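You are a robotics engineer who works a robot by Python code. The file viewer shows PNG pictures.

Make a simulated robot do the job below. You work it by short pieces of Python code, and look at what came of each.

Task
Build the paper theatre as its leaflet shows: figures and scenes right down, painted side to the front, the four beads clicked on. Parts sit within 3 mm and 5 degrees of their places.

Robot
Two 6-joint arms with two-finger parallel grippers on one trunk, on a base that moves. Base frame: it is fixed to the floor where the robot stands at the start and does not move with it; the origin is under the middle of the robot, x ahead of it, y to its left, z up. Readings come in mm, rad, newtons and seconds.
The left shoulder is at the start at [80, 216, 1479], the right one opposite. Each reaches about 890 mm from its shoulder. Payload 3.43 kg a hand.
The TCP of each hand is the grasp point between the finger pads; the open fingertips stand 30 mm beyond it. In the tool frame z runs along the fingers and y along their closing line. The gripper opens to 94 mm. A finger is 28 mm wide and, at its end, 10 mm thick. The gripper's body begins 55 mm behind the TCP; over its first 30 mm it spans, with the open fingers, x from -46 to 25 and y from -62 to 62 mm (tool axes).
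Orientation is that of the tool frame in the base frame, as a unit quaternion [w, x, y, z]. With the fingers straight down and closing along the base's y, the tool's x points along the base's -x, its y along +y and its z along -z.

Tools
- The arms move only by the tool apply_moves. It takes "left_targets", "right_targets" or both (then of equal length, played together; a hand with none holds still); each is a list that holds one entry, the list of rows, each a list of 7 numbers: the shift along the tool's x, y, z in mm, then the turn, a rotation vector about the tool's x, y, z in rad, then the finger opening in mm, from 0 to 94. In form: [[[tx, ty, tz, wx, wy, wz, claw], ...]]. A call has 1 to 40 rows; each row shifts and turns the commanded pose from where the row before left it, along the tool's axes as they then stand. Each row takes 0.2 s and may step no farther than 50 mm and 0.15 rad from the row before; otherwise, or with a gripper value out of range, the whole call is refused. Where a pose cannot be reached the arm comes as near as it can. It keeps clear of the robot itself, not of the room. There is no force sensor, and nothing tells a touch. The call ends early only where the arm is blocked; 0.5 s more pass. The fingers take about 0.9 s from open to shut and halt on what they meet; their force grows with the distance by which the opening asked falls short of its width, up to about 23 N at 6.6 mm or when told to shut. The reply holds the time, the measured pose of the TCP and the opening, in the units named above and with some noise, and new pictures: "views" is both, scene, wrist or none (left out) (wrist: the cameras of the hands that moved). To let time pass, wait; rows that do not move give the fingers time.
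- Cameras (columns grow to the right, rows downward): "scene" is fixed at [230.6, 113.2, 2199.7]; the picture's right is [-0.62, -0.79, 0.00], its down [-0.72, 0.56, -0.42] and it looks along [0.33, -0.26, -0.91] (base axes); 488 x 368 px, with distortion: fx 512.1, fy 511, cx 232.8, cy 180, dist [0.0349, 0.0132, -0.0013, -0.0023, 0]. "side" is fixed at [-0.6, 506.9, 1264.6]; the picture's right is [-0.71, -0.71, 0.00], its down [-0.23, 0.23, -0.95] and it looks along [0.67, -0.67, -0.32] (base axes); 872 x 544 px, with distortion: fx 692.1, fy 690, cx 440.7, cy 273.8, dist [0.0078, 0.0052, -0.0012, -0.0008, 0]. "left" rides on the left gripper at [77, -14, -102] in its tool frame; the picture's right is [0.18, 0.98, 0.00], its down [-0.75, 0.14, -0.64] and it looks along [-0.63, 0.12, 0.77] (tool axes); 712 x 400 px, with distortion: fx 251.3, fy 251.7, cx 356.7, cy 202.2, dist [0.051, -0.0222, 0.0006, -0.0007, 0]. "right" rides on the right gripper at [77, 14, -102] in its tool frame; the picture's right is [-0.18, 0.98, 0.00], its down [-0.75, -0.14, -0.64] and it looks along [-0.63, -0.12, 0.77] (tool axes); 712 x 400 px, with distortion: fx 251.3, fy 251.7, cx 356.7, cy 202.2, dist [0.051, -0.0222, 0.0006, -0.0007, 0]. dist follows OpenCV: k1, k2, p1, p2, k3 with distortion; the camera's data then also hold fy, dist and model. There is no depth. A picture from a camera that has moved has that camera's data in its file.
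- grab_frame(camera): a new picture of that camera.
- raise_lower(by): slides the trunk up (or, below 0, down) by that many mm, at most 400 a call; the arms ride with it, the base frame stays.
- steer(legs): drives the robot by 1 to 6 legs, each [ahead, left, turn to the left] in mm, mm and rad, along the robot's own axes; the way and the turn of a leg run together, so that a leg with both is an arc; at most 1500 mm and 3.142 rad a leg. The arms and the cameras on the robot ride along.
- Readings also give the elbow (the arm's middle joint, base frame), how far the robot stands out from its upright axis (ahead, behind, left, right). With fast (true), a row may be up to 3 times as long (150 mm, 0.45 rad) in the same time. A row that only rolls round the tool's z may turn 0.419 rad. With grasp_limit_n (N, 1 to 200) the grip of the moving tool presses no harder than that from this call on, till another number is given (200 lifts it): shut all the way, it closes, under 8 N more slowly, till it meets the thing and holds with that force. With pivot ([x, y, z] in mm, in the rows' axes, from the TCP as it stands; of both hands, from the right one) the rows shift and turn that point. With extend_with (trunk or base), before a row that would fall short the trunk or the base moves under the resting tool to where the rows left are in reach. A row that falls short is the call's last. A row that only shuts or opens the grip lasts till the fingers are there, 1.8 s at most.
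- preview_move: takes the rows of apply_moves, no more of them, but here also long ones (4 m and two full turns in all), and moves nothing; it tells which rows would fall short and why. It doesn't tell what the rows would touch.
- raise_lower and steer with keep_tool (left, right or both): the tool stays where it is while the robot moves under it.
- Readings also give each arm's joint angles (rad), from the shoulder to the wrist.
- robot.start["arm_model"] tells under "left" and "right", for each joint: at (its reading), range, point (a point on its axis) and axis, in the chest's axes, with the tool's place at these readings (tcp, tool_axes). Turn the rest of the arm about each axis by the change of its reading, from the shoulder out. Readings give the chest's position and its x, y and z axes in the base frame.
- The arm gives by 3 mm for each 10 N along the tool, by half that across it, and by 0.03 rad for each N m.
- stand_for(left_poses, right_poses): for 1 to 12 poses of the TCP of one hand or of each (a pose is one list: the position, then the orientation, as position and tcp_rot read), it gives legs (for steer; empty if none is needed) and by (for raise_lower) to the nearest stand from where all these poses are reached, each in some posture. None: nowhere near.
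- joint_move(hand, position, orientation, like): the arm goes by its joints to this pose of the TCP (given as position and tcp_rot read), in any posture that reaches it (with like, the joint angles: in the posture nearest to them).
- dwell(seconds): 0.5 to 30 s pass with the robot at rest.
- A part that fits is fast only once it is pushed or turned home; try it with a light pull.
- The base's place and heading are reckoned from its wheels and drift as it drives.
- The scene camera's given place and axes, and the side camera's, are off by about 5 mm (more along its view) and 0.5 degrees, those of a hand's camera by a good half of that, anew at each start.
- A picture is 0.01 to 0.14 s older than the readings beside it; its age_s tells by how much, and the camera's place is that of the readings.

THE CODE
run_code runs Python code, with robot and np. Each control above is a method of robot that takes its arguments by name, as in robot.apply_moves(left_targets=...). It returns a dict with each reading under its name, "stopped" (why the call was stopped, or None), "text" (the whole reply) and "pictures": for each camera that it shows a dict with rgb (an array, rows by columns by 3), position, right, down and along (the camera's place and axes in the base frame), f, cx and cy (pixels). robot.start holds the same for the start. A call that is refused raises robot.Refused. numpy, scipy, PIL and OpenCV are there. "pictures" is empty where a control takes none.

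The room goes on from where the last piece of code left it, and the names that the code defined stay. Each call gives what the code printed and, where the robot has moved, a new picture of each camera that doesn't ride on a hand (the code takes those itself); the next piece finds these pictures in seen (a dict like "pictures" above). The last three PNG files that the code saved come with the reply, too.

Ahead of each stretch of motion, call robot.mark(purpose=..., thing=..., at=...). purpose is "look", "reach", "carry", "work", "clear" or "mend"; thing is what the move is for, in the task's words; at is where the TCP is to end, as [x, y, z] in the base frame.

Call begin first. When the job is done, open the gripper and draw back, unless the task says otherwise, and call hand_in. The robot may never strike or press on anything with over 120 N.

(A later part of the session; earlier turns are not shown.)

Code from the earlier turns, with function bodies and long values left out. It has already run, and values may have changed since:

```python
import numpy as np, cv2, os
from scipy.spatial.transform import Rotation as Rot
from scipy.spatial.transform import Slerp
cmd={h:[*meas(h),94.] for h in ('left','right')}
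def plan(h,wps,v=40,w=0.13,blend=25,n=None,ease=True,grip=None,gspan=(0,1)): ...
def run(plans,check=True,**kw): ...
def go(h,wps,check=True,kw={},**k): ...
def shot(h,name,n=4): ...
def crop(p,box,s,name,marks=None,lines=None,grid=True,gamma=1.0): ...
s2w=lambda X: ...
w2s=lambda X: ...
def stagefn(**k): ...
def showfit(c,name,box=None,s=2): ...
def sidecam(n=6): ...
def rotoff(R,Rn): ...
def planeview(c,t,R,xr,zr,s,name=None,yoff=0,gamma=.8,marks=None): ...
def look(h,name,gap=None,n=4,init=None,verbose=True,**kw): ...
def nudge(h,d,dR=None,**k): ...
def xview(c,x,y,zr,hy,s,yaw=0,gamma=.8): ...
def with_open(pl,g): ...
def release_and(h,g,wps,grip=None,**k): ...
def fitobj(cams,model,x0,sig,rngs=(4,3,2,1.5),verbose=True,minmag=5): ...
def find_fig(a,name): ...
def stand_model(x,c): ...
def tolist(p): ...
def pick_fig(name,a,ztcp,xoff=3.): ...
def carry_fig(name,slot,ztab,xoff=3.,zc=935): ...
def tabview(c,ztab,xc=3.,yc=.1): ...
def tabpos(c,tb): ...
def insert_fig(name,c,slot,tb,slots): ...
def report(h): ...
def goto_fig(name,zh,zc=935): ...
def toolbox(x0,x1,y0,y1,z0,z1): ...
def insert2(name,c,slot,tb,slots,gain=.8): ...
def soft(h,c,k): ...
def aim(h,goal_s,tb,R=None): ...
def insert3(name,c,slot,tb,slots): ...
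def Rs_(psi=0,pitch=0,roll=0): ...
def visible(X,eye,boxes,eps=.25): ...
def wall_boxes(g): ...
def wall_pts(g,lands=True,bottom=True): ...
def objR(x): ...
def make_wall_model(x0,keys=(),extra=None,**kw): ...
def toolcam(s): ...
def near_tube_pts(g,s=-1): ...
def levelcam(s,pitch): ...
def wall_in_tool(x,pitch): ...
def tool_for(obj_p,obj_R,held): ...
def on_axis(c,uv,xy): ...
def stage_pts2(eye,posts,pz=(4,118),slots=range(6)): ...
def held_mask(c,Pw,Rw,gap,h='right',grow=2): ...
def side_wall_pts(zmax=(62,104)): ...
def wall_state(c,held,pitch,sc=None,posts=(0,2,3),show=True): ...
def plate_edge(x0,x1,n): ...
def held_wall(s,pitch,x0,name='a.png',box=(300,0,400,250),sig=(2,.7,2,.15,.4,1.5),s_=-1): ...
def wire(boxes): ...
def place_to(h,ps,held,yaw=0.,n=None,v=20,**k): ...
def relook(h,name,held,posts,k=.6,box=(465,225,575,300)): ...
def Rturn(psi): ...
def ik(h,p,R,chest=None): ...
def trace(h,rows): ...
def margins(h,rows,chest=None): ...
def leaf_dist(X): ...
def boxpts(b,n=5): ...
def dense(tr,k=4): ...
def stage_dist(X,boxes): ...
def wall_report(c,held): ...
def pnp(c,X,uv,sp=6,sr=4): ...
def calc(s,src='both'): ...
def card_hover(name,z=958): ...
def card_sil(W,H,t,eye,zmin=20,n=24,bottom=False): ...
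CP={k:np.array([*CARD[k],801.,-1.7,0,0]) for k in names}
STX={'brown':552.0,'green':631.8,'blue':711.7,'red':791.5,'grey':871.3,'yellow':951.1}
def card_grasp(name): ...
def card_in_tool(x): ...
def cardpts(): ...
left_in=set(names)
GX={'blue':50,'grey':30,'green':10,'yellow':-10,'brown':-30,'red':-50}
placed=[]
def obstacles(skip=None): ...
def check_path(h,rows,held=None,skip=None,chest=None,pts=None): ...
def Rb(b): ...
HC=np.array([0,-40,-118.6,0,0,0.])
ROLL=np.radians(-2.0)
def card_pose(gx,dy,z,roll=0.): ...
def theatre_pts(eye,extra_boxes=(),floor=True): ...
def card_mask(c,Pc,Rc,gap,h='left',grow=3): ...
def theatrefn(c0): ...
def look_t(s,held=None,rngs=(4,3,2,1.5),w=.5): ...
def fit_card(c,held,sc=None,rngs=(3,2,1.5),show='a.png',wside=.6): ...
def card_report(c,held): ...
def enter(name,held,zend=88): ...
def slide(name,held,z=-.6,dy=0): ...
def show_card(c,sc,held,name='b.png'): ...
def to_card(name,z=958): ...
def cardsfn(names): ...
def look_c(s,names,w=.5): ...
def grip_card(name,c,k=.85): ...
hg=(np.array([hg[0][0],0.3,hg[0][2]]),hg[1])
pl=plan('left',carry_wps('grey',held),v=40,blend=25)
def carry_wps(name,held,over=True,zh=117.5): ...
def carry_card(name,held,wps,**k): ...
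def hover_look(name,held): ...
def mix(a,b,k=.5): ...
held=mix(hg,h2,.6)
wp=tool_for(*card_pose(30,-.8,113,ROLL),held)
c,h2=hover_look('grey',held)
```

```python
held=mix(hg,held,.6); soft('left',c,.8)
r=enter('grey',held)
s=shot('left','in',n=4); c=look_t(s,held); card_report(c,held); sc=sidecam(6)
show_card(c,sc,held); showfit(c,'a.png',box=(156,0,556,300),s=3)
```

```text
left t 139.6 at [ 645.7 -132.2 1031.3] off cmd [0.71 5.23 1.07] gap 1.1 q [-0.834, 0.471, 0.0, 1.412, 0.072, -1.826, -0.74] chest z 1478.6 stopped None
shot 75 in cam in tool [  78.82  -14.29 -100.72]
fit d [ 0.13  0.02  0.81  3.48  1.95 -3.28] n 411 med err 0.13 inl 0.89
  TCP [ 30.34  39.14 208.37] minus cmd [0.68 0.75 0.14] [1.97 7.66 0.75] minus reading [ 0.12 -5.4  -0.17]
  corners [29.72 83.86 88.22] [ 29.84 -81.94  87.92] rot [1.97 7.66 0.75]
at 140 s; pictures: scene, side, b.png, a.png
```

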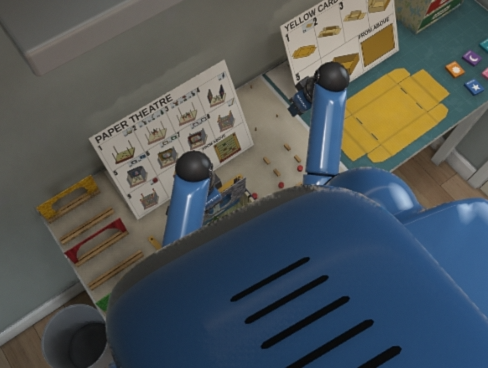

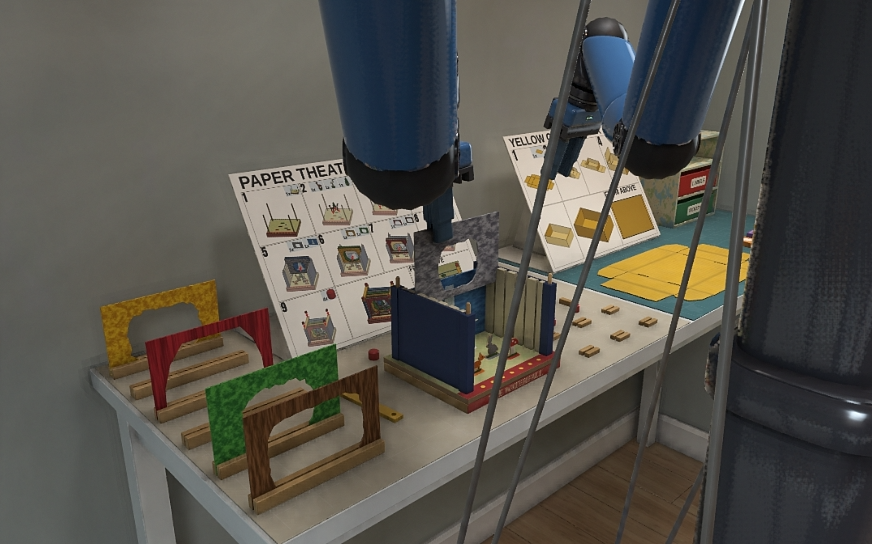

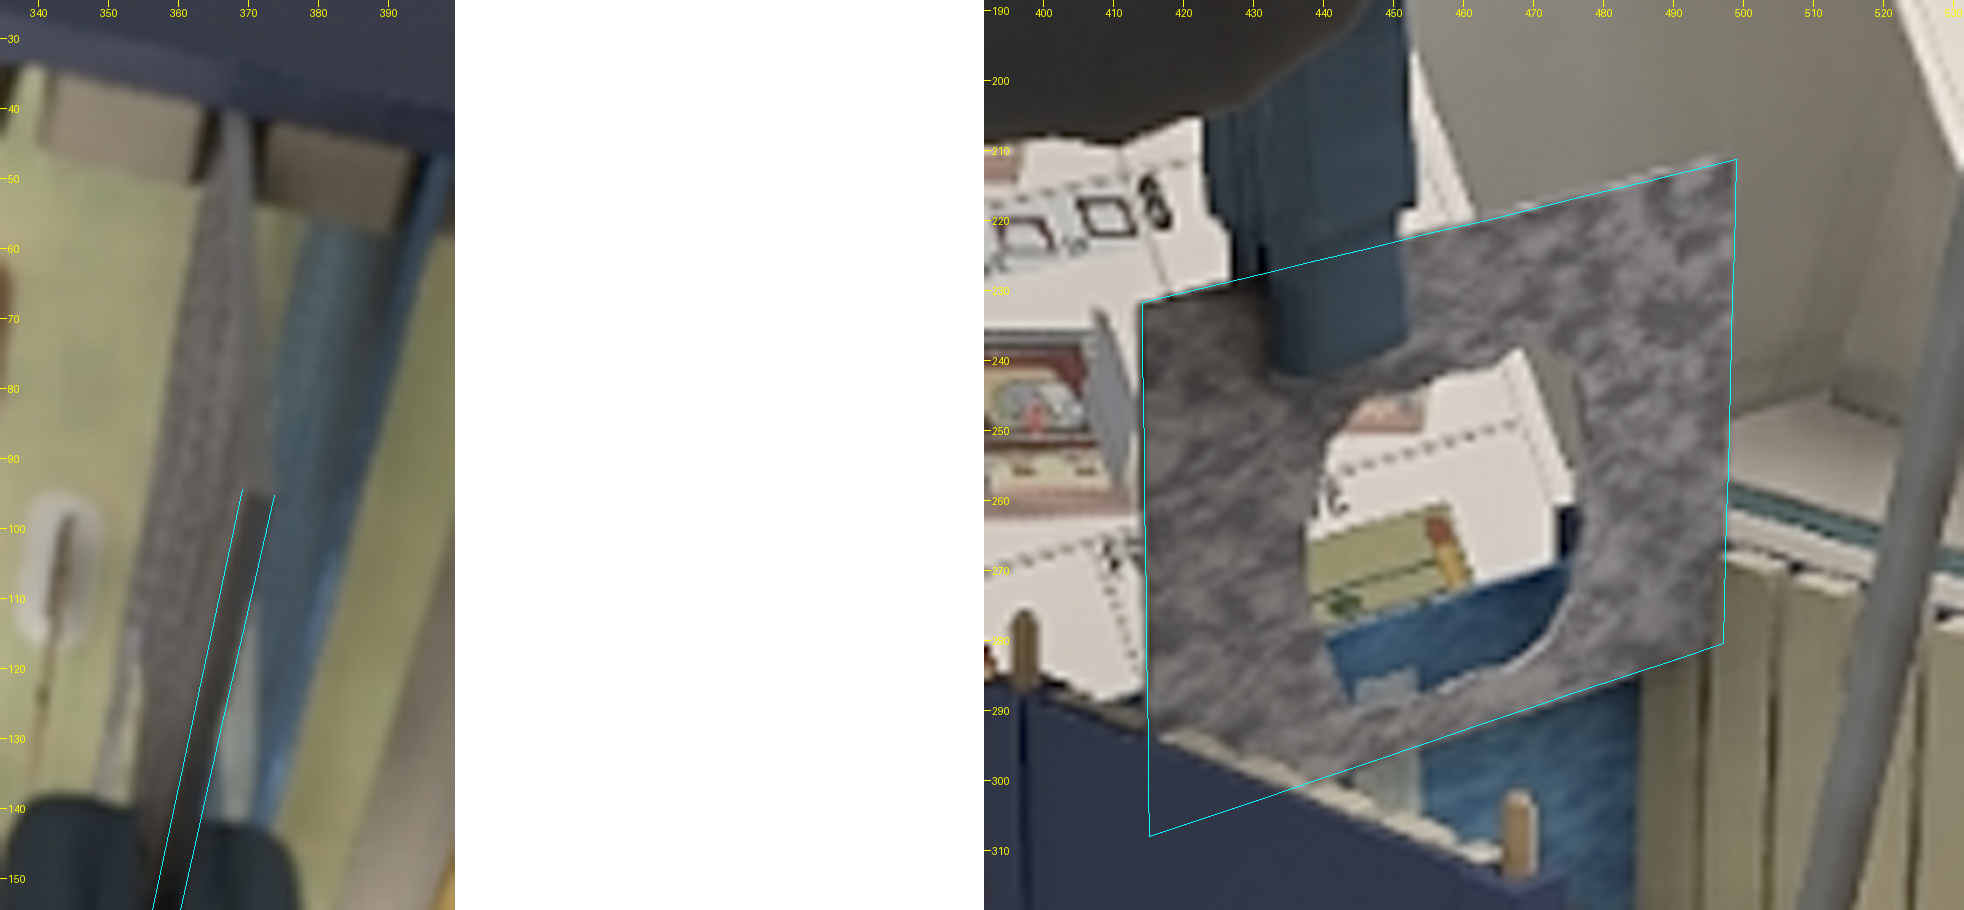

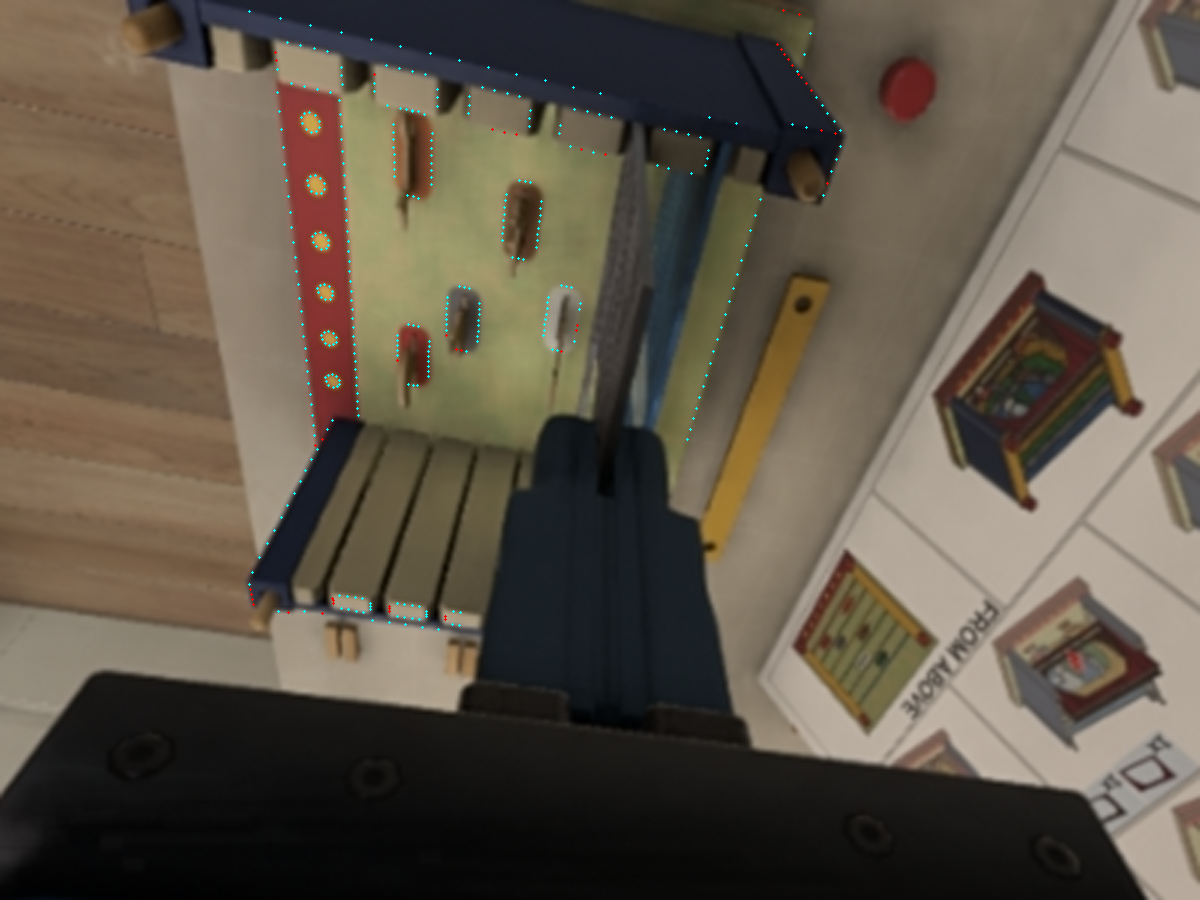

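```python
def soft(h,c,k,kr=None):
    t,R=c['tool']; kr=k if kr is None else kr; cmd[h][0]=cmd[h][0]+k*(t-cmd[h][0]); cmd[h][1]=Slerp([0,1],Rot.from_matrix([cmd[h][1],R]))(kr).as_matrix()
soft('left',c,.7,.7)
r=slide('grey',held)
s=shot('left','down',n=4); c=look_t(s,held); card_report(c,held); sc=sidecam(6)
show_card(c,sc,held); showfit(c,'a.png',box=(156,0,556,300),s=3)
```

```text
left t 141.6 at [ 645.5 -132.4  943.6] off cmd [0.51 5.03 1.97] gap 1.1 q [-0.836, 0.45, 0.0, 1.173, 0.068, -1.557, -0.756] chest z 1478.4 stopped None
shot 76 down cam in tool [  76.31  -14.77 -101.19]
fit d [ 0.63  0.47  0.61  0.05  3.27 -4.65] n 305 med err 0.15 inl 0.90
  TCP [ 30.34  38.46 120.56] minus cmd [0.68 0.07 0.92] [-3.08  6.22 -0.82] minus reading [ 0.65 -4.49 -0.77]
  corners [29.98 82.58  0.18] [ 29.84 -83.22   0.72] rot [-3.08  6.22 -0.82]
at 142 s; pictures: scene, side, b.png, a.png
```

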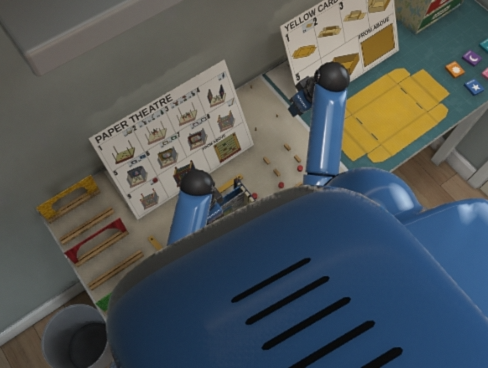

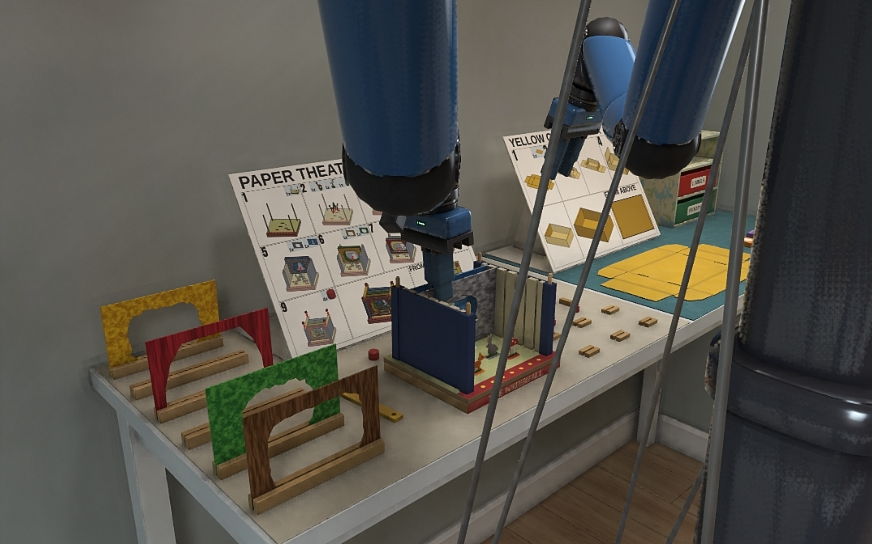

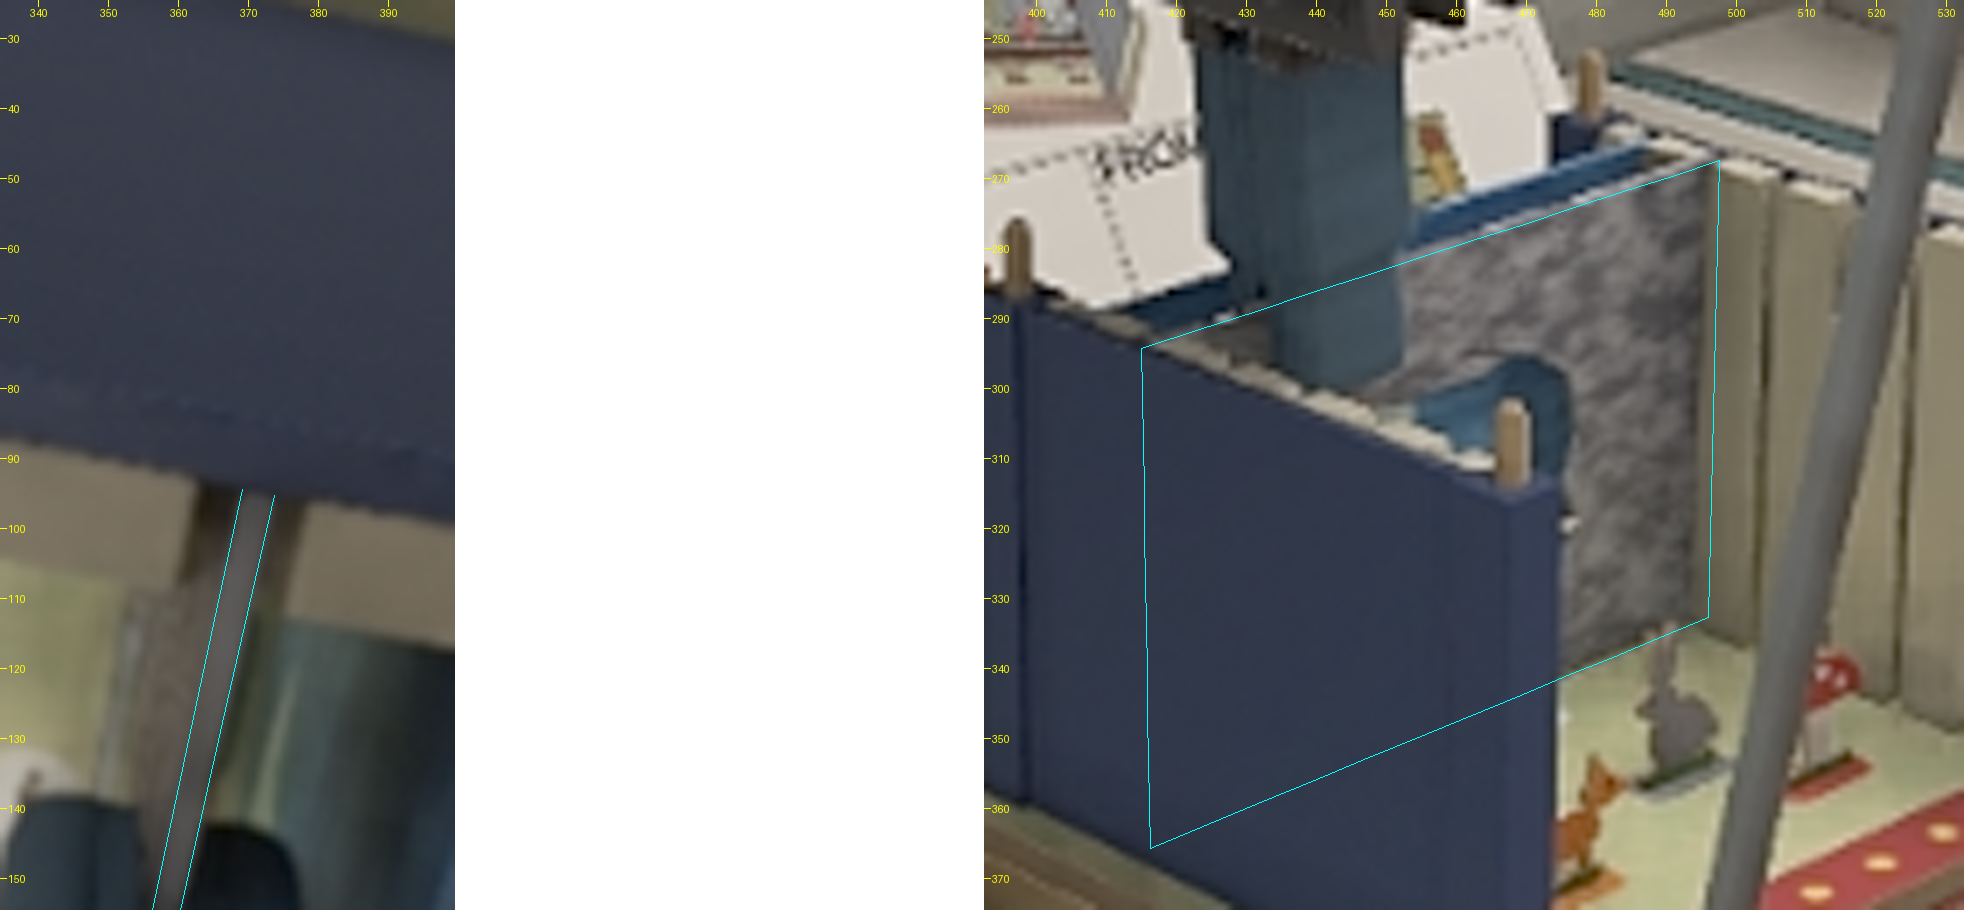

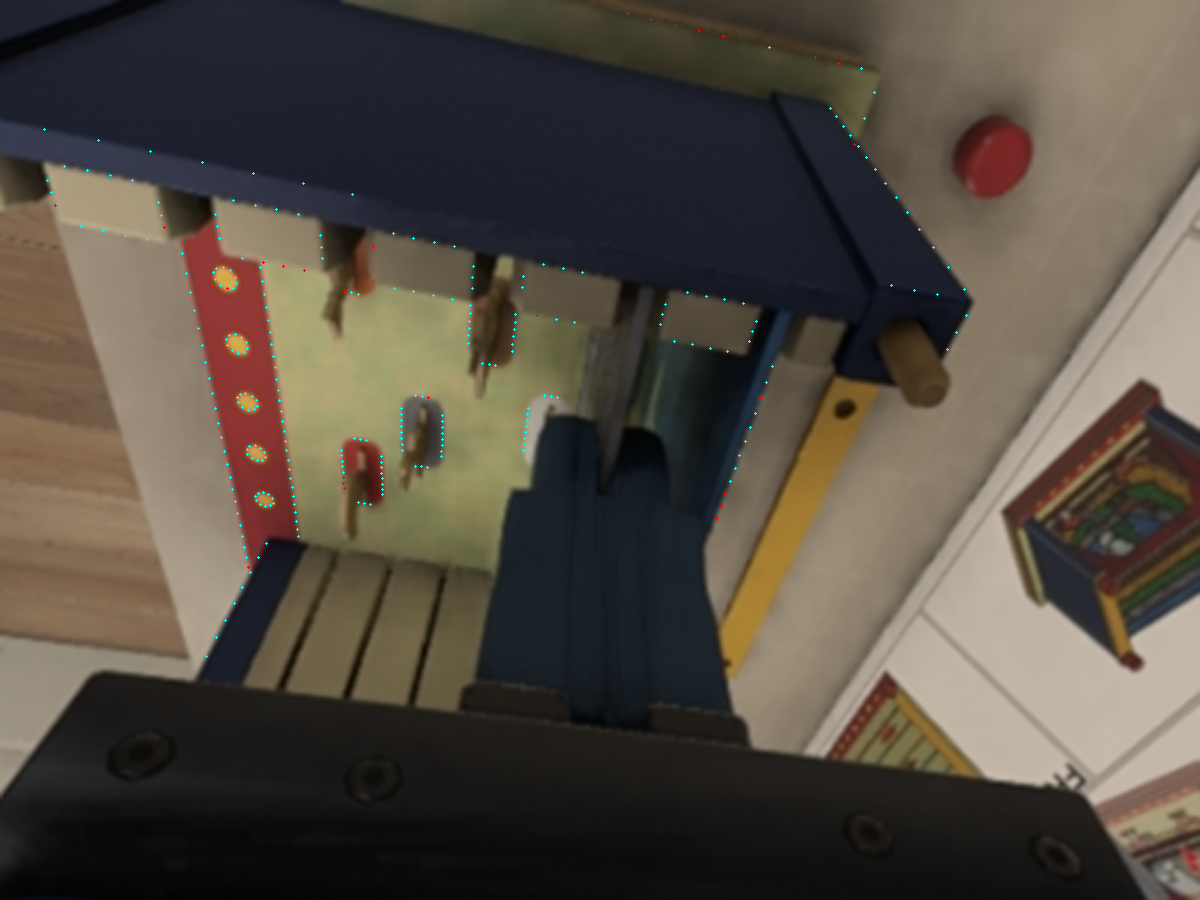

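```python
def next_card(done,name,c,names):
    soft('left',c,.6,.5); placed.append(done); wps=to_card(name)
    robot.mark(purpose='reach',thing=name+' scene',at=tolist(wps[-1][0]))
    r=release_and('left',8,wps,grip=24,gspan=(.3,.6),blend=18)
    s=shot('left',name+' hover',n=4); c=look_c(s,names); showfit(c,'a.png',box=(156,0,556,300),s=3)
    crop(sidecam(4),(80,180,600,520),2.5,'b.png',grid=False); return c
c=next_card('grey','green',c,['brown','green','red'])
```

```text
left t 144.8 at [629.1 183.4 956.6] off cmd [-4.2   4.12 -1.4 ] gap 23.9 q [-0.187, -0.059, 0.0, 1.892, 0.093, -1.815, -1.386] chest z 1478.8 stopped None
shot 77 green hover cam in tool [  78.42  -13.03 -102.  ]
fit d [-0.85  2.07 -0.95 -3.27  0.45  0.06] n 234 med err 0.15 inl 0.85
  TCP [631.11 180.8  956.08] minus cmd [-2.19  1.51 -1.92] [-5.63 -0.67  2.93] minus reading [ 1.92 -3.29 -0.42]
at 145 s; pictures: scene, side, a.png, b.png
```

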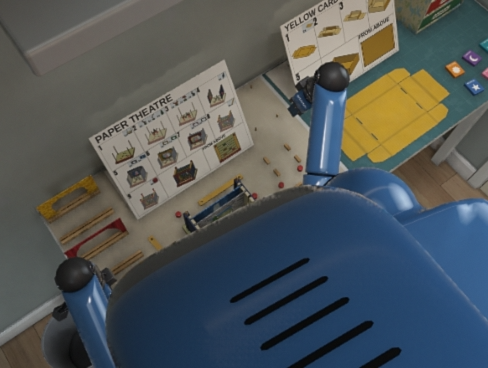

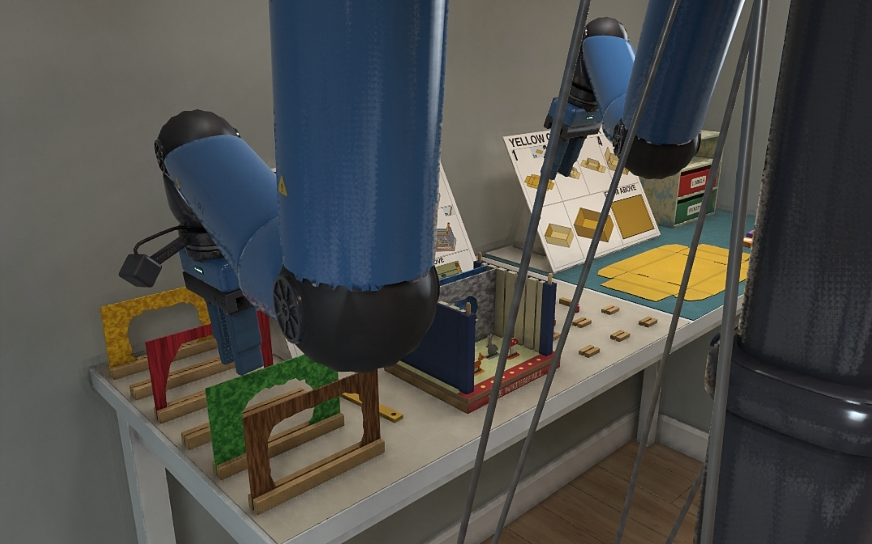

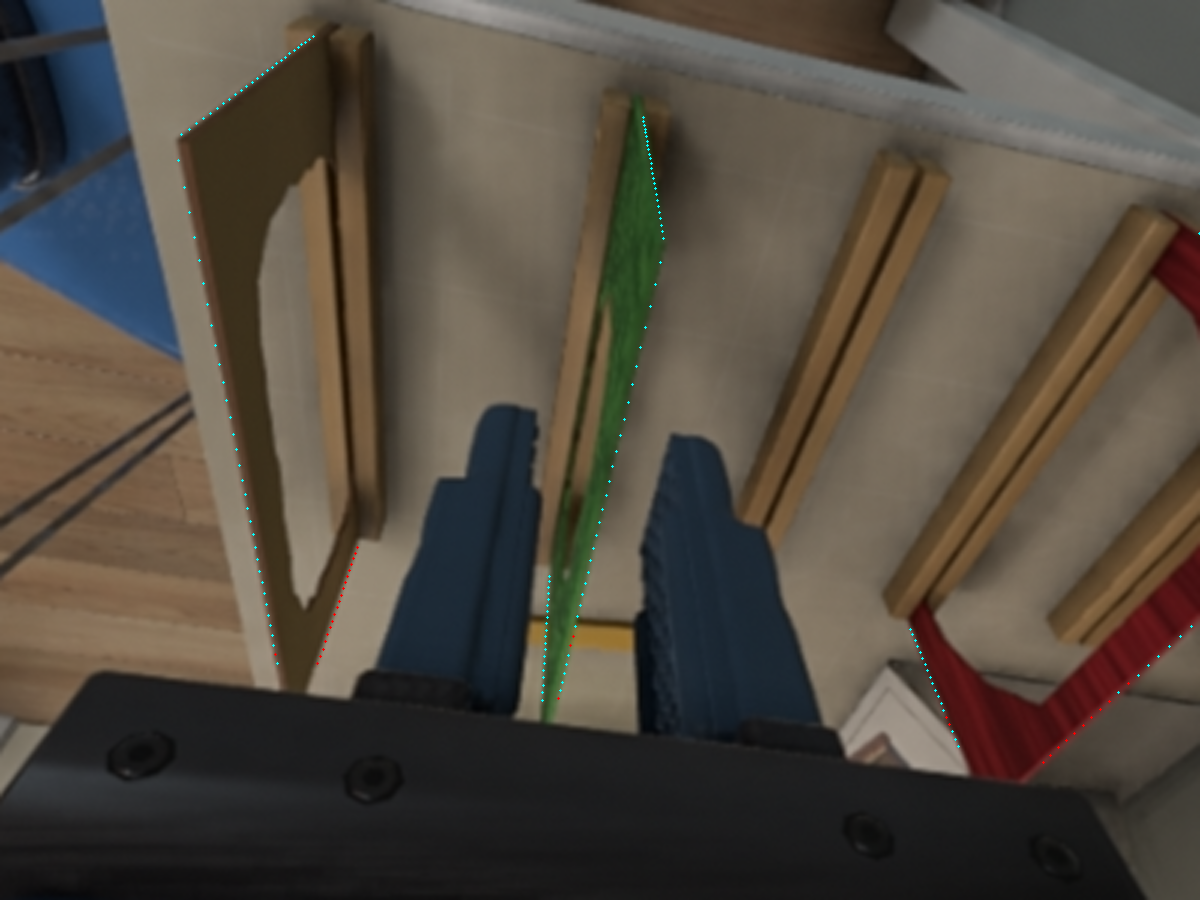

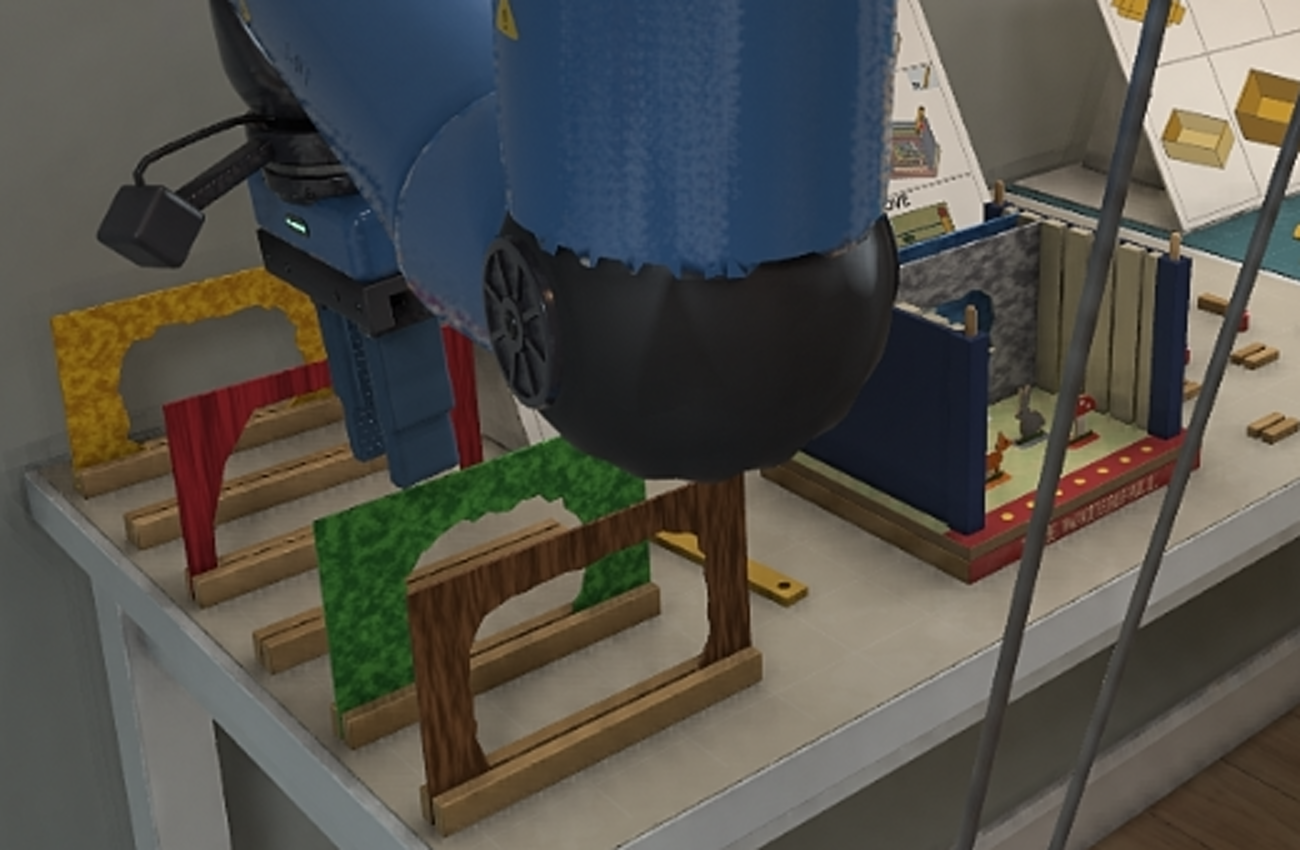

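```python
def gripped(name,s,names):
    c=look_c(s,names); sc=sidecam(6)
    t,R=c['tool']; P0=np.array([STX[name],CP[name][1],800.7]); R0_=R@card_in_tool(HC)[1]
    p=R.T@(P0-t); hg=(np.array([p[0],0.3,p[2]]),R.T@R0_); print('held',hg[0])
    showfit(c,'a.png',box=(156,0,556,300),s=3); show_card(c,sc,hg); return c,hg
s=grip_card('green',c,.8)
c,hg=gripped('green',s,['brown','red'])
soft('left',c,.5); held=hg
pl=plan('left',carry_wps('green',held,over=False),v=40,blend=25); print(len(pl[0])); check_path('left',pl[0],held,'green'); print(robot.preview_move(left_targets=[pl[0]])['text'])
for p,R in trace('left',pl[0]):
    print(p, [w2s(p+R@(held[0]+held[1]@[0,s_*82.9,0])) for s_ in(1,-1)])
```

```text
left t 146.6 at [631.  177.6 918.3] off cmd [-1.88  1.44 -1.  ] gap 1.5 q [-0.204, -0.058, 0.0, 1.77, 0.087, -1.696, -1.381] chest z 1478.8 stopped None
shot 78 green gripped cam in tool [  79.06  -13.93 -101.7 ]
fit d [-0.39 -0.22 -1.21 -0.1  -0.74  0.54] n 119 med err 0.13 inl 0.81
  TCP [632.56 174.54 916.97] minus cmd [-0.33 -1.62 -2.33] [-0.79  0.39  2.72] minus reading [ 1.27 -4.12 -1.06]
held [-28.    0.3 119.2]
13
q6 [1.76 1.87 1.96 2.03 2.02 2.01 1.99 1.97 1.96 1.93 1.9  1.9  1.9 ]
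d max 538.4055458880446
held theatre 7 (row 12, end 7) scenes 76 leaflet 175
hand theatre 92 (row 12, end 92) scenes 59 leaflet 234
left hand would fall short: row 4 (row 4: joint 5 at its end (1 is at the shoulder); short by 9.0 mm and 0.017 rad; another posture of the arm reaches the last pose; with extend_with the robot looks for a place from which the rows are in reach)
[632.72 175.35 938.66] [array([  9.15, 395.29,   0.34]), array([  9.38, 229.49,   0.41])]
[632.72 171.87 975.06] [array([  9.26, 389.51,  35.88]), array([  9.45, 223.74,  39.21])]
[ 632.72  162.72 1011.68] [array([  9.55, 373.6 ,  70.28]), array([  9.63, 208.29,  83.08])]
[ 632.48  145.32 1039.09] [array([  9.81, 350.36,  96.11]), array([  9.81, 185.87, 116.9 ])]
[ 631.71  110.66 1047.75] [array([  9.98, 313.68, 104.29]), array([  9.98, 149.56, 127.83])]
[ 630.88   73.9  1054.12] [array([ 10.14, 274.88, 110.22]), array([ 10.14, 111.18, 136.49])]
[ 629.99   37.05 1059.69] [array([ 10.25, 236.25, 115.43]), array([ 10.25,  72.94, 144.07])]
[ 628.9    -0.11 1062.73] [array([ 10.17, 200.51, 118.76]), array([ 10.17,  36.88, 145.48])]
[ 627.78  -37.32 1065.26] [array([ 10.05, 164.71, 121.59]), array([ 10.05,   0.78, 146.39])]
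[ 626.66  -74.54 1067.79] [array([  9.94, 128.91, 124.45]), array([  9.94, -35.31, 147.32])]
[ 625.5  -113.34 1069.86] [array([  9.83,  91.51, 126.85]), array([  9.83, -72.96, 147.79])]
[ 625.12 -130.02 1064.1 ] [array([  9.89,  80.76, 122.7 ]), array([  9.89, -84.55, 135.51])]
[ 625.12 -133.91 1057.29] [array([ 10. ,  81.9, 117.5]), array([ 10.  , -83.8 , 123.29])]
at 147 s; pictures: scene, side, a.png, b.png
```

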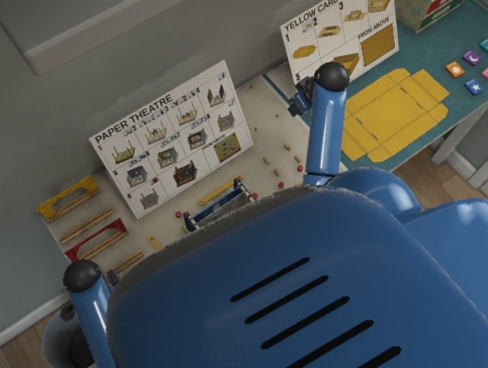

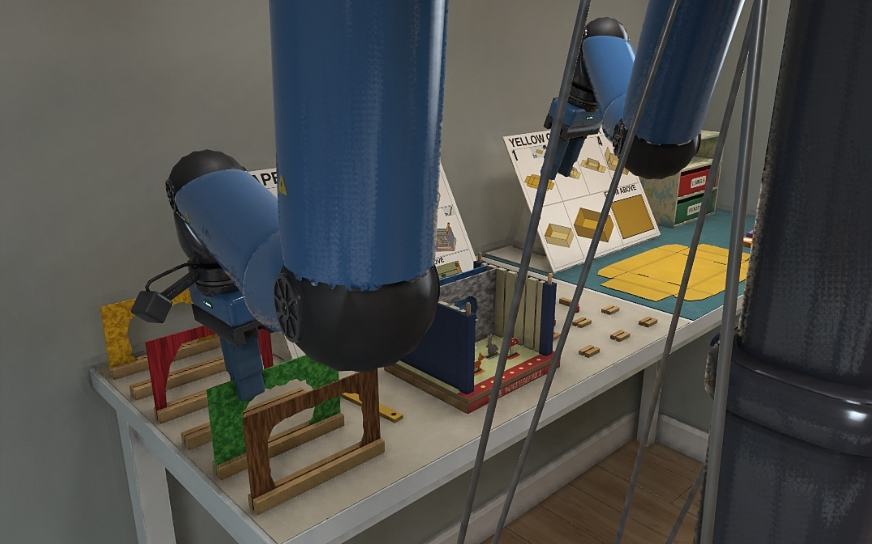

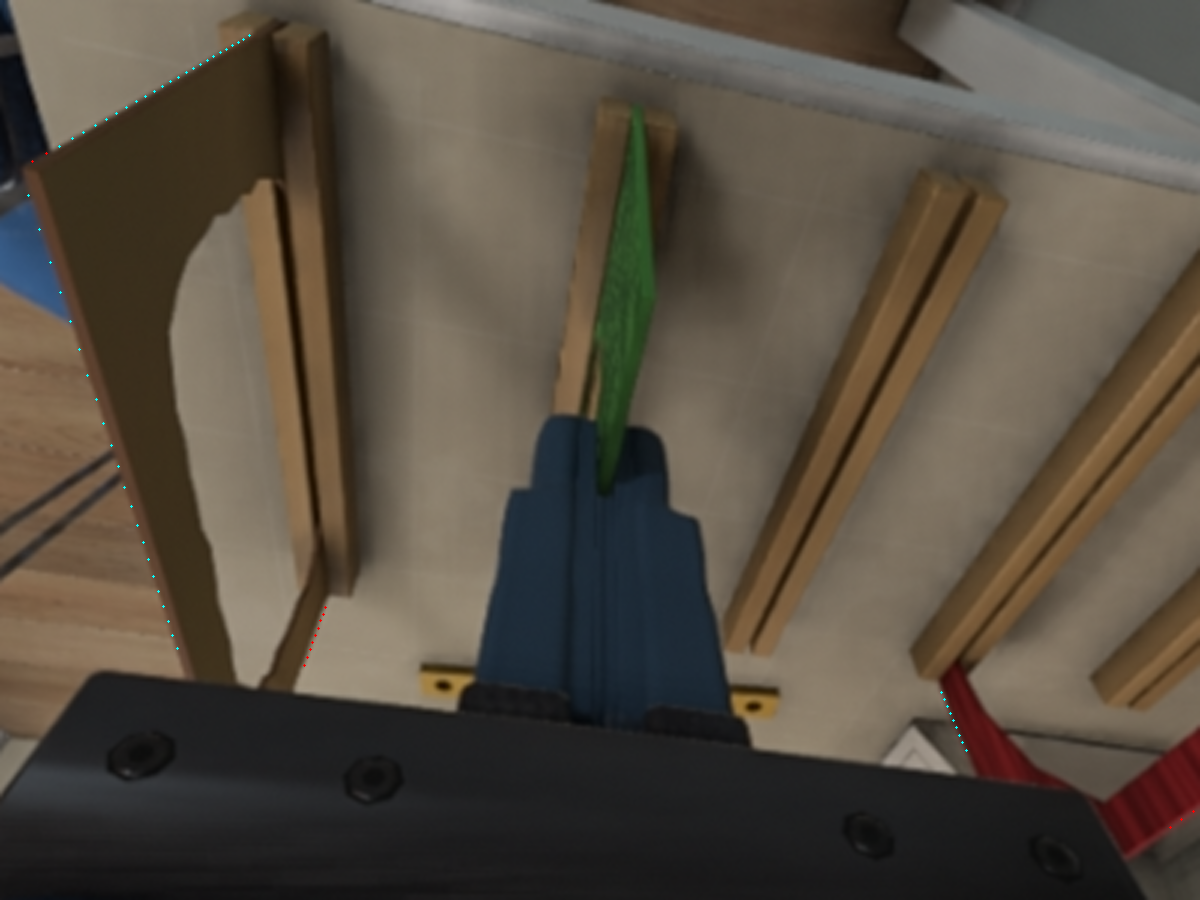

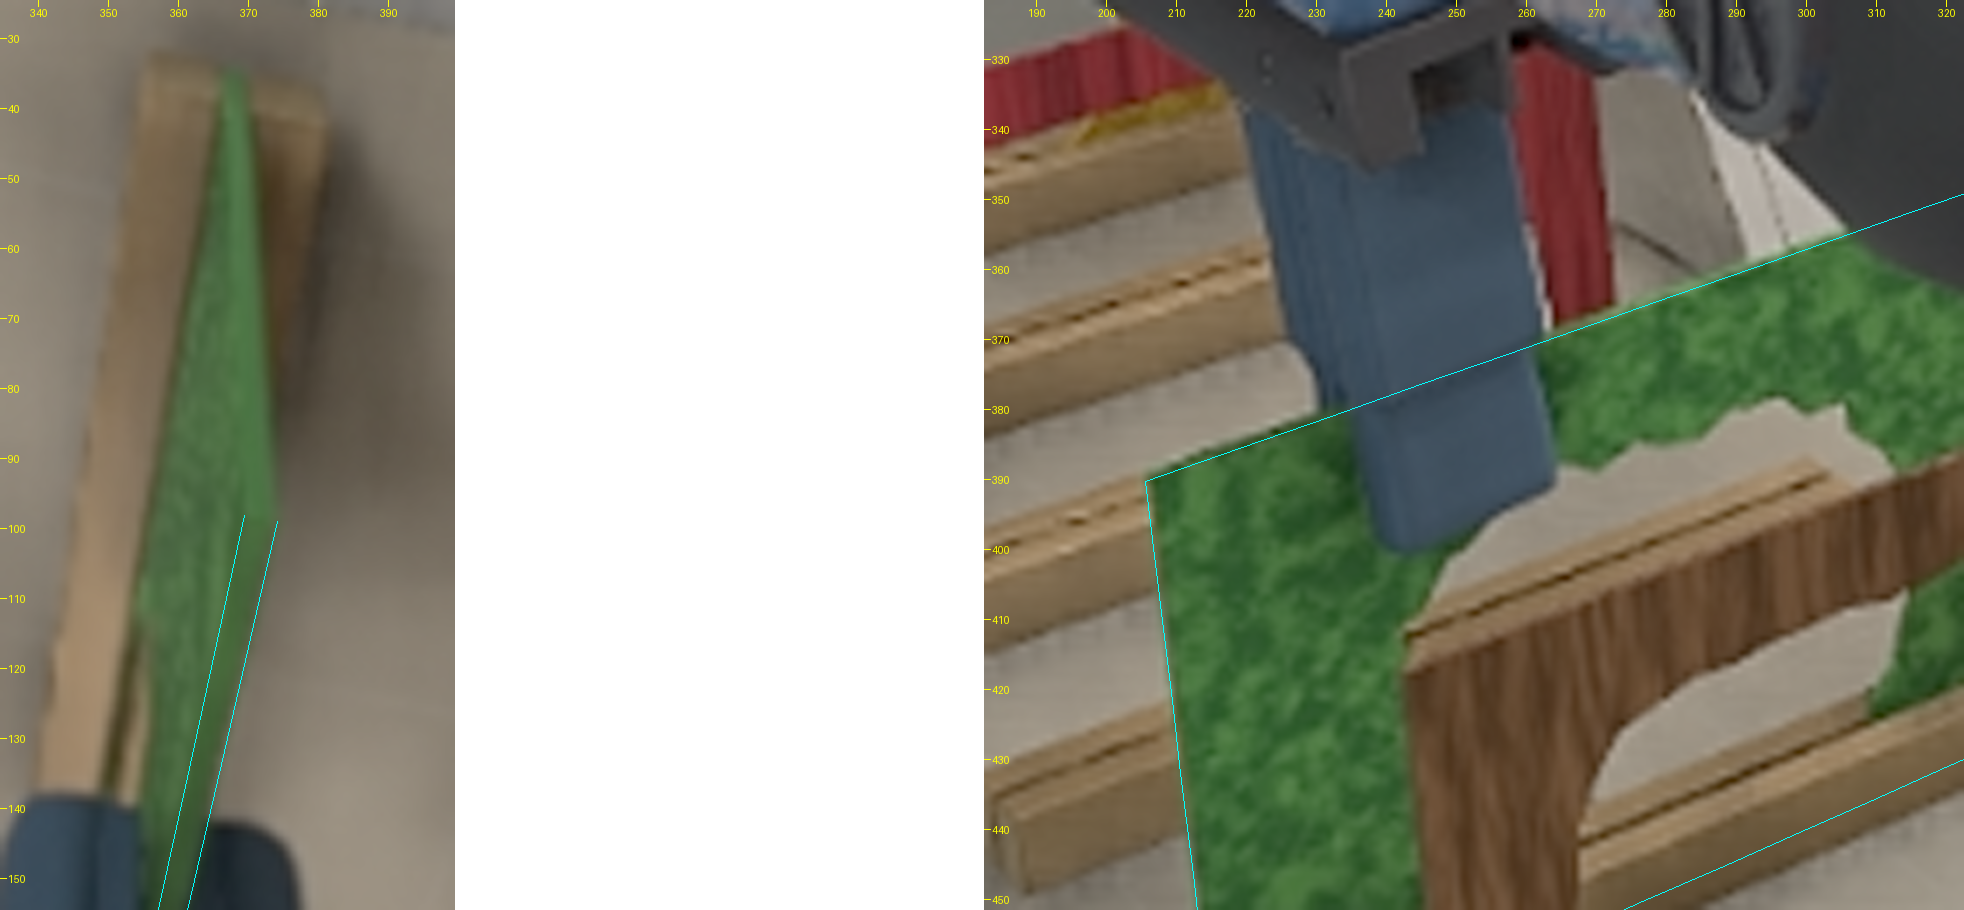

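```python
def carry_wps(name,held,over=True,zh=115.5):
    p,R=cmd['left'][:2]; gx=GX[name]
    hv=tool_for(*card_pose(gx,-1.,zh,ROLL),held)
    xg=lambda y:s2w([gx,y+175,0])[0]
    W_=[(p+[0,0,45],R)]
    if over: W_+=[(p+[-8,-4,130],Rb(9)),(np.array([xg(50)+8,50,1058]),Rb(15))]
    else: W_+=[(np.array([p[0],p[1]-30,995]),Rb(10)),(np.array([xg(55),55,1048]),Rb(15))]
    W_+=[(hv[0]+[0,8,14],Rb(12)),hv]
    return W_
wps=carry_wps('green',held,over=False)
pl=plan('left',wps,v=40,blend=25); check_path('left',pl[0],held,'green')
for p,R in trace('left',pl[0]): print(p, [w2s(p+R@(held[0]+held[1]@[0,s_*82.9,0])) for s_ in(1,-1)])
carry_card('green',held,wps)
c,h2=hover_look('green',held); card_report(c,held)
```

```text
q6 [1.76 1.86 1.9  1.94 1.96 1.96 1.95 1.94 1.92 1.9  1.89 1.89]
d max 539.2185932534068
held theatre 5 (row 11, end 5) scenes 76 leaflet 175
hand theatre 90 (row 11, end 90) scenes 59 leaflet 235
[632.72 175.35 938.93] [array([  9.15, 395.29,   0.61]), array([  9.38, 229.49,   0.67])]
[632.72 165.43 972.89] [array([  9.45, 382.22,  33.41]), array([  9.6 , 216.48,  37.95])]
[632.51 138.86 997.83] [array([ 10.01, 347.79,  55.87]), array([ 10.01, 182.71,  71.37])]
[ 631.76  106.16 1017.99] [array([ 10.15, 311.29,  75.03]), array([ 10.15, 146.78,  95.72])]
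[ 630.97   73.55 1037.06] [array([ 10.24, 274.84,  93.23]), array([ 10.24, 111.07, 119.09])]
[ 630.03   38.74 1049.61] [array([ 10.24, 238.4 , 105.44]), array([ 10.24,  74.99, 133.46])]
[ 628.91    1.31 1054.32] [array([ 10.14, 202.28, 110.42]), array([ 10.14,  38.57, 136.67])]
[ 627.79  -36.22 1058.73] [array([ 10.03, 166.06, 115.12]), array([ 10.03,   2.07, 139.59])]
[ 626.67  -73.75 1063.15] [array([  9.93, 129.83, 119.84]), array([  9.93, -34.41, 142.53])]
[ 625.51 -112.86 1067.22] [array([  9.83,  92.01, 124.22]), array([  9.83, -72.46, 145.12])]
[ 625.12 -129.97 1062.19] [array([  9.89,  80.74, 120.77]), array([  9.89, -84.56, 133.67])]
[ 625.12 -133.91 1055.29] [array([ 10. ,  81.9, 115.5]), array([ 10.  , -83.8 , 121.29])]
q6 [1.76 1.86 1.9  1.94 1.96 1.96 1.95 1.94 1.92 1.9  1.89 1.89]
d max 539.2185932534068
held theatre 5 (row 11, end 5) scenes 76 leaflet 175
hand theatre 90 (row 11, end 90) scenes 59 leaflet 235
left t 149.6 at [ 623.4 -130.3 1055.9] off cmd [-1.72  3.61  0.61] gap 1.5 q [-0.859, 0.426, 0.0, 1.566, 0.089, -1.897, -0.707] chest z 1478.8 stopped None
shot 79 green over groove cam in tool [  78.56  -12.98 -100.87]
fit d [-0.4  -0.32  0.69  2.31  0.67 -7.01] n 363 med err 0.11 inl 0.92
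  TCP [  8.73  40.71 233.2 ] minus cmd [-0.97 -0.66 -0.09] [ 0.79  1.27 -5.52] minus reading [ 0.31 -5.01  0.04]
  card fit [ 0.07 -0.36 -1.32 -2.25  0.32  2.2 ] med 0.12
  corners [  8.99  80.91 113.95] [  8.44 -84.77 119.98] rot [-36.34   2.74  -3.3 ]
  corners [  9.1   81.32 115.44] [  8.19 -84.38 121.1 ] rot [-34.1    2.31  -5.5 ]
at 150 s; pictures: scene, side, b.png, a.png
```

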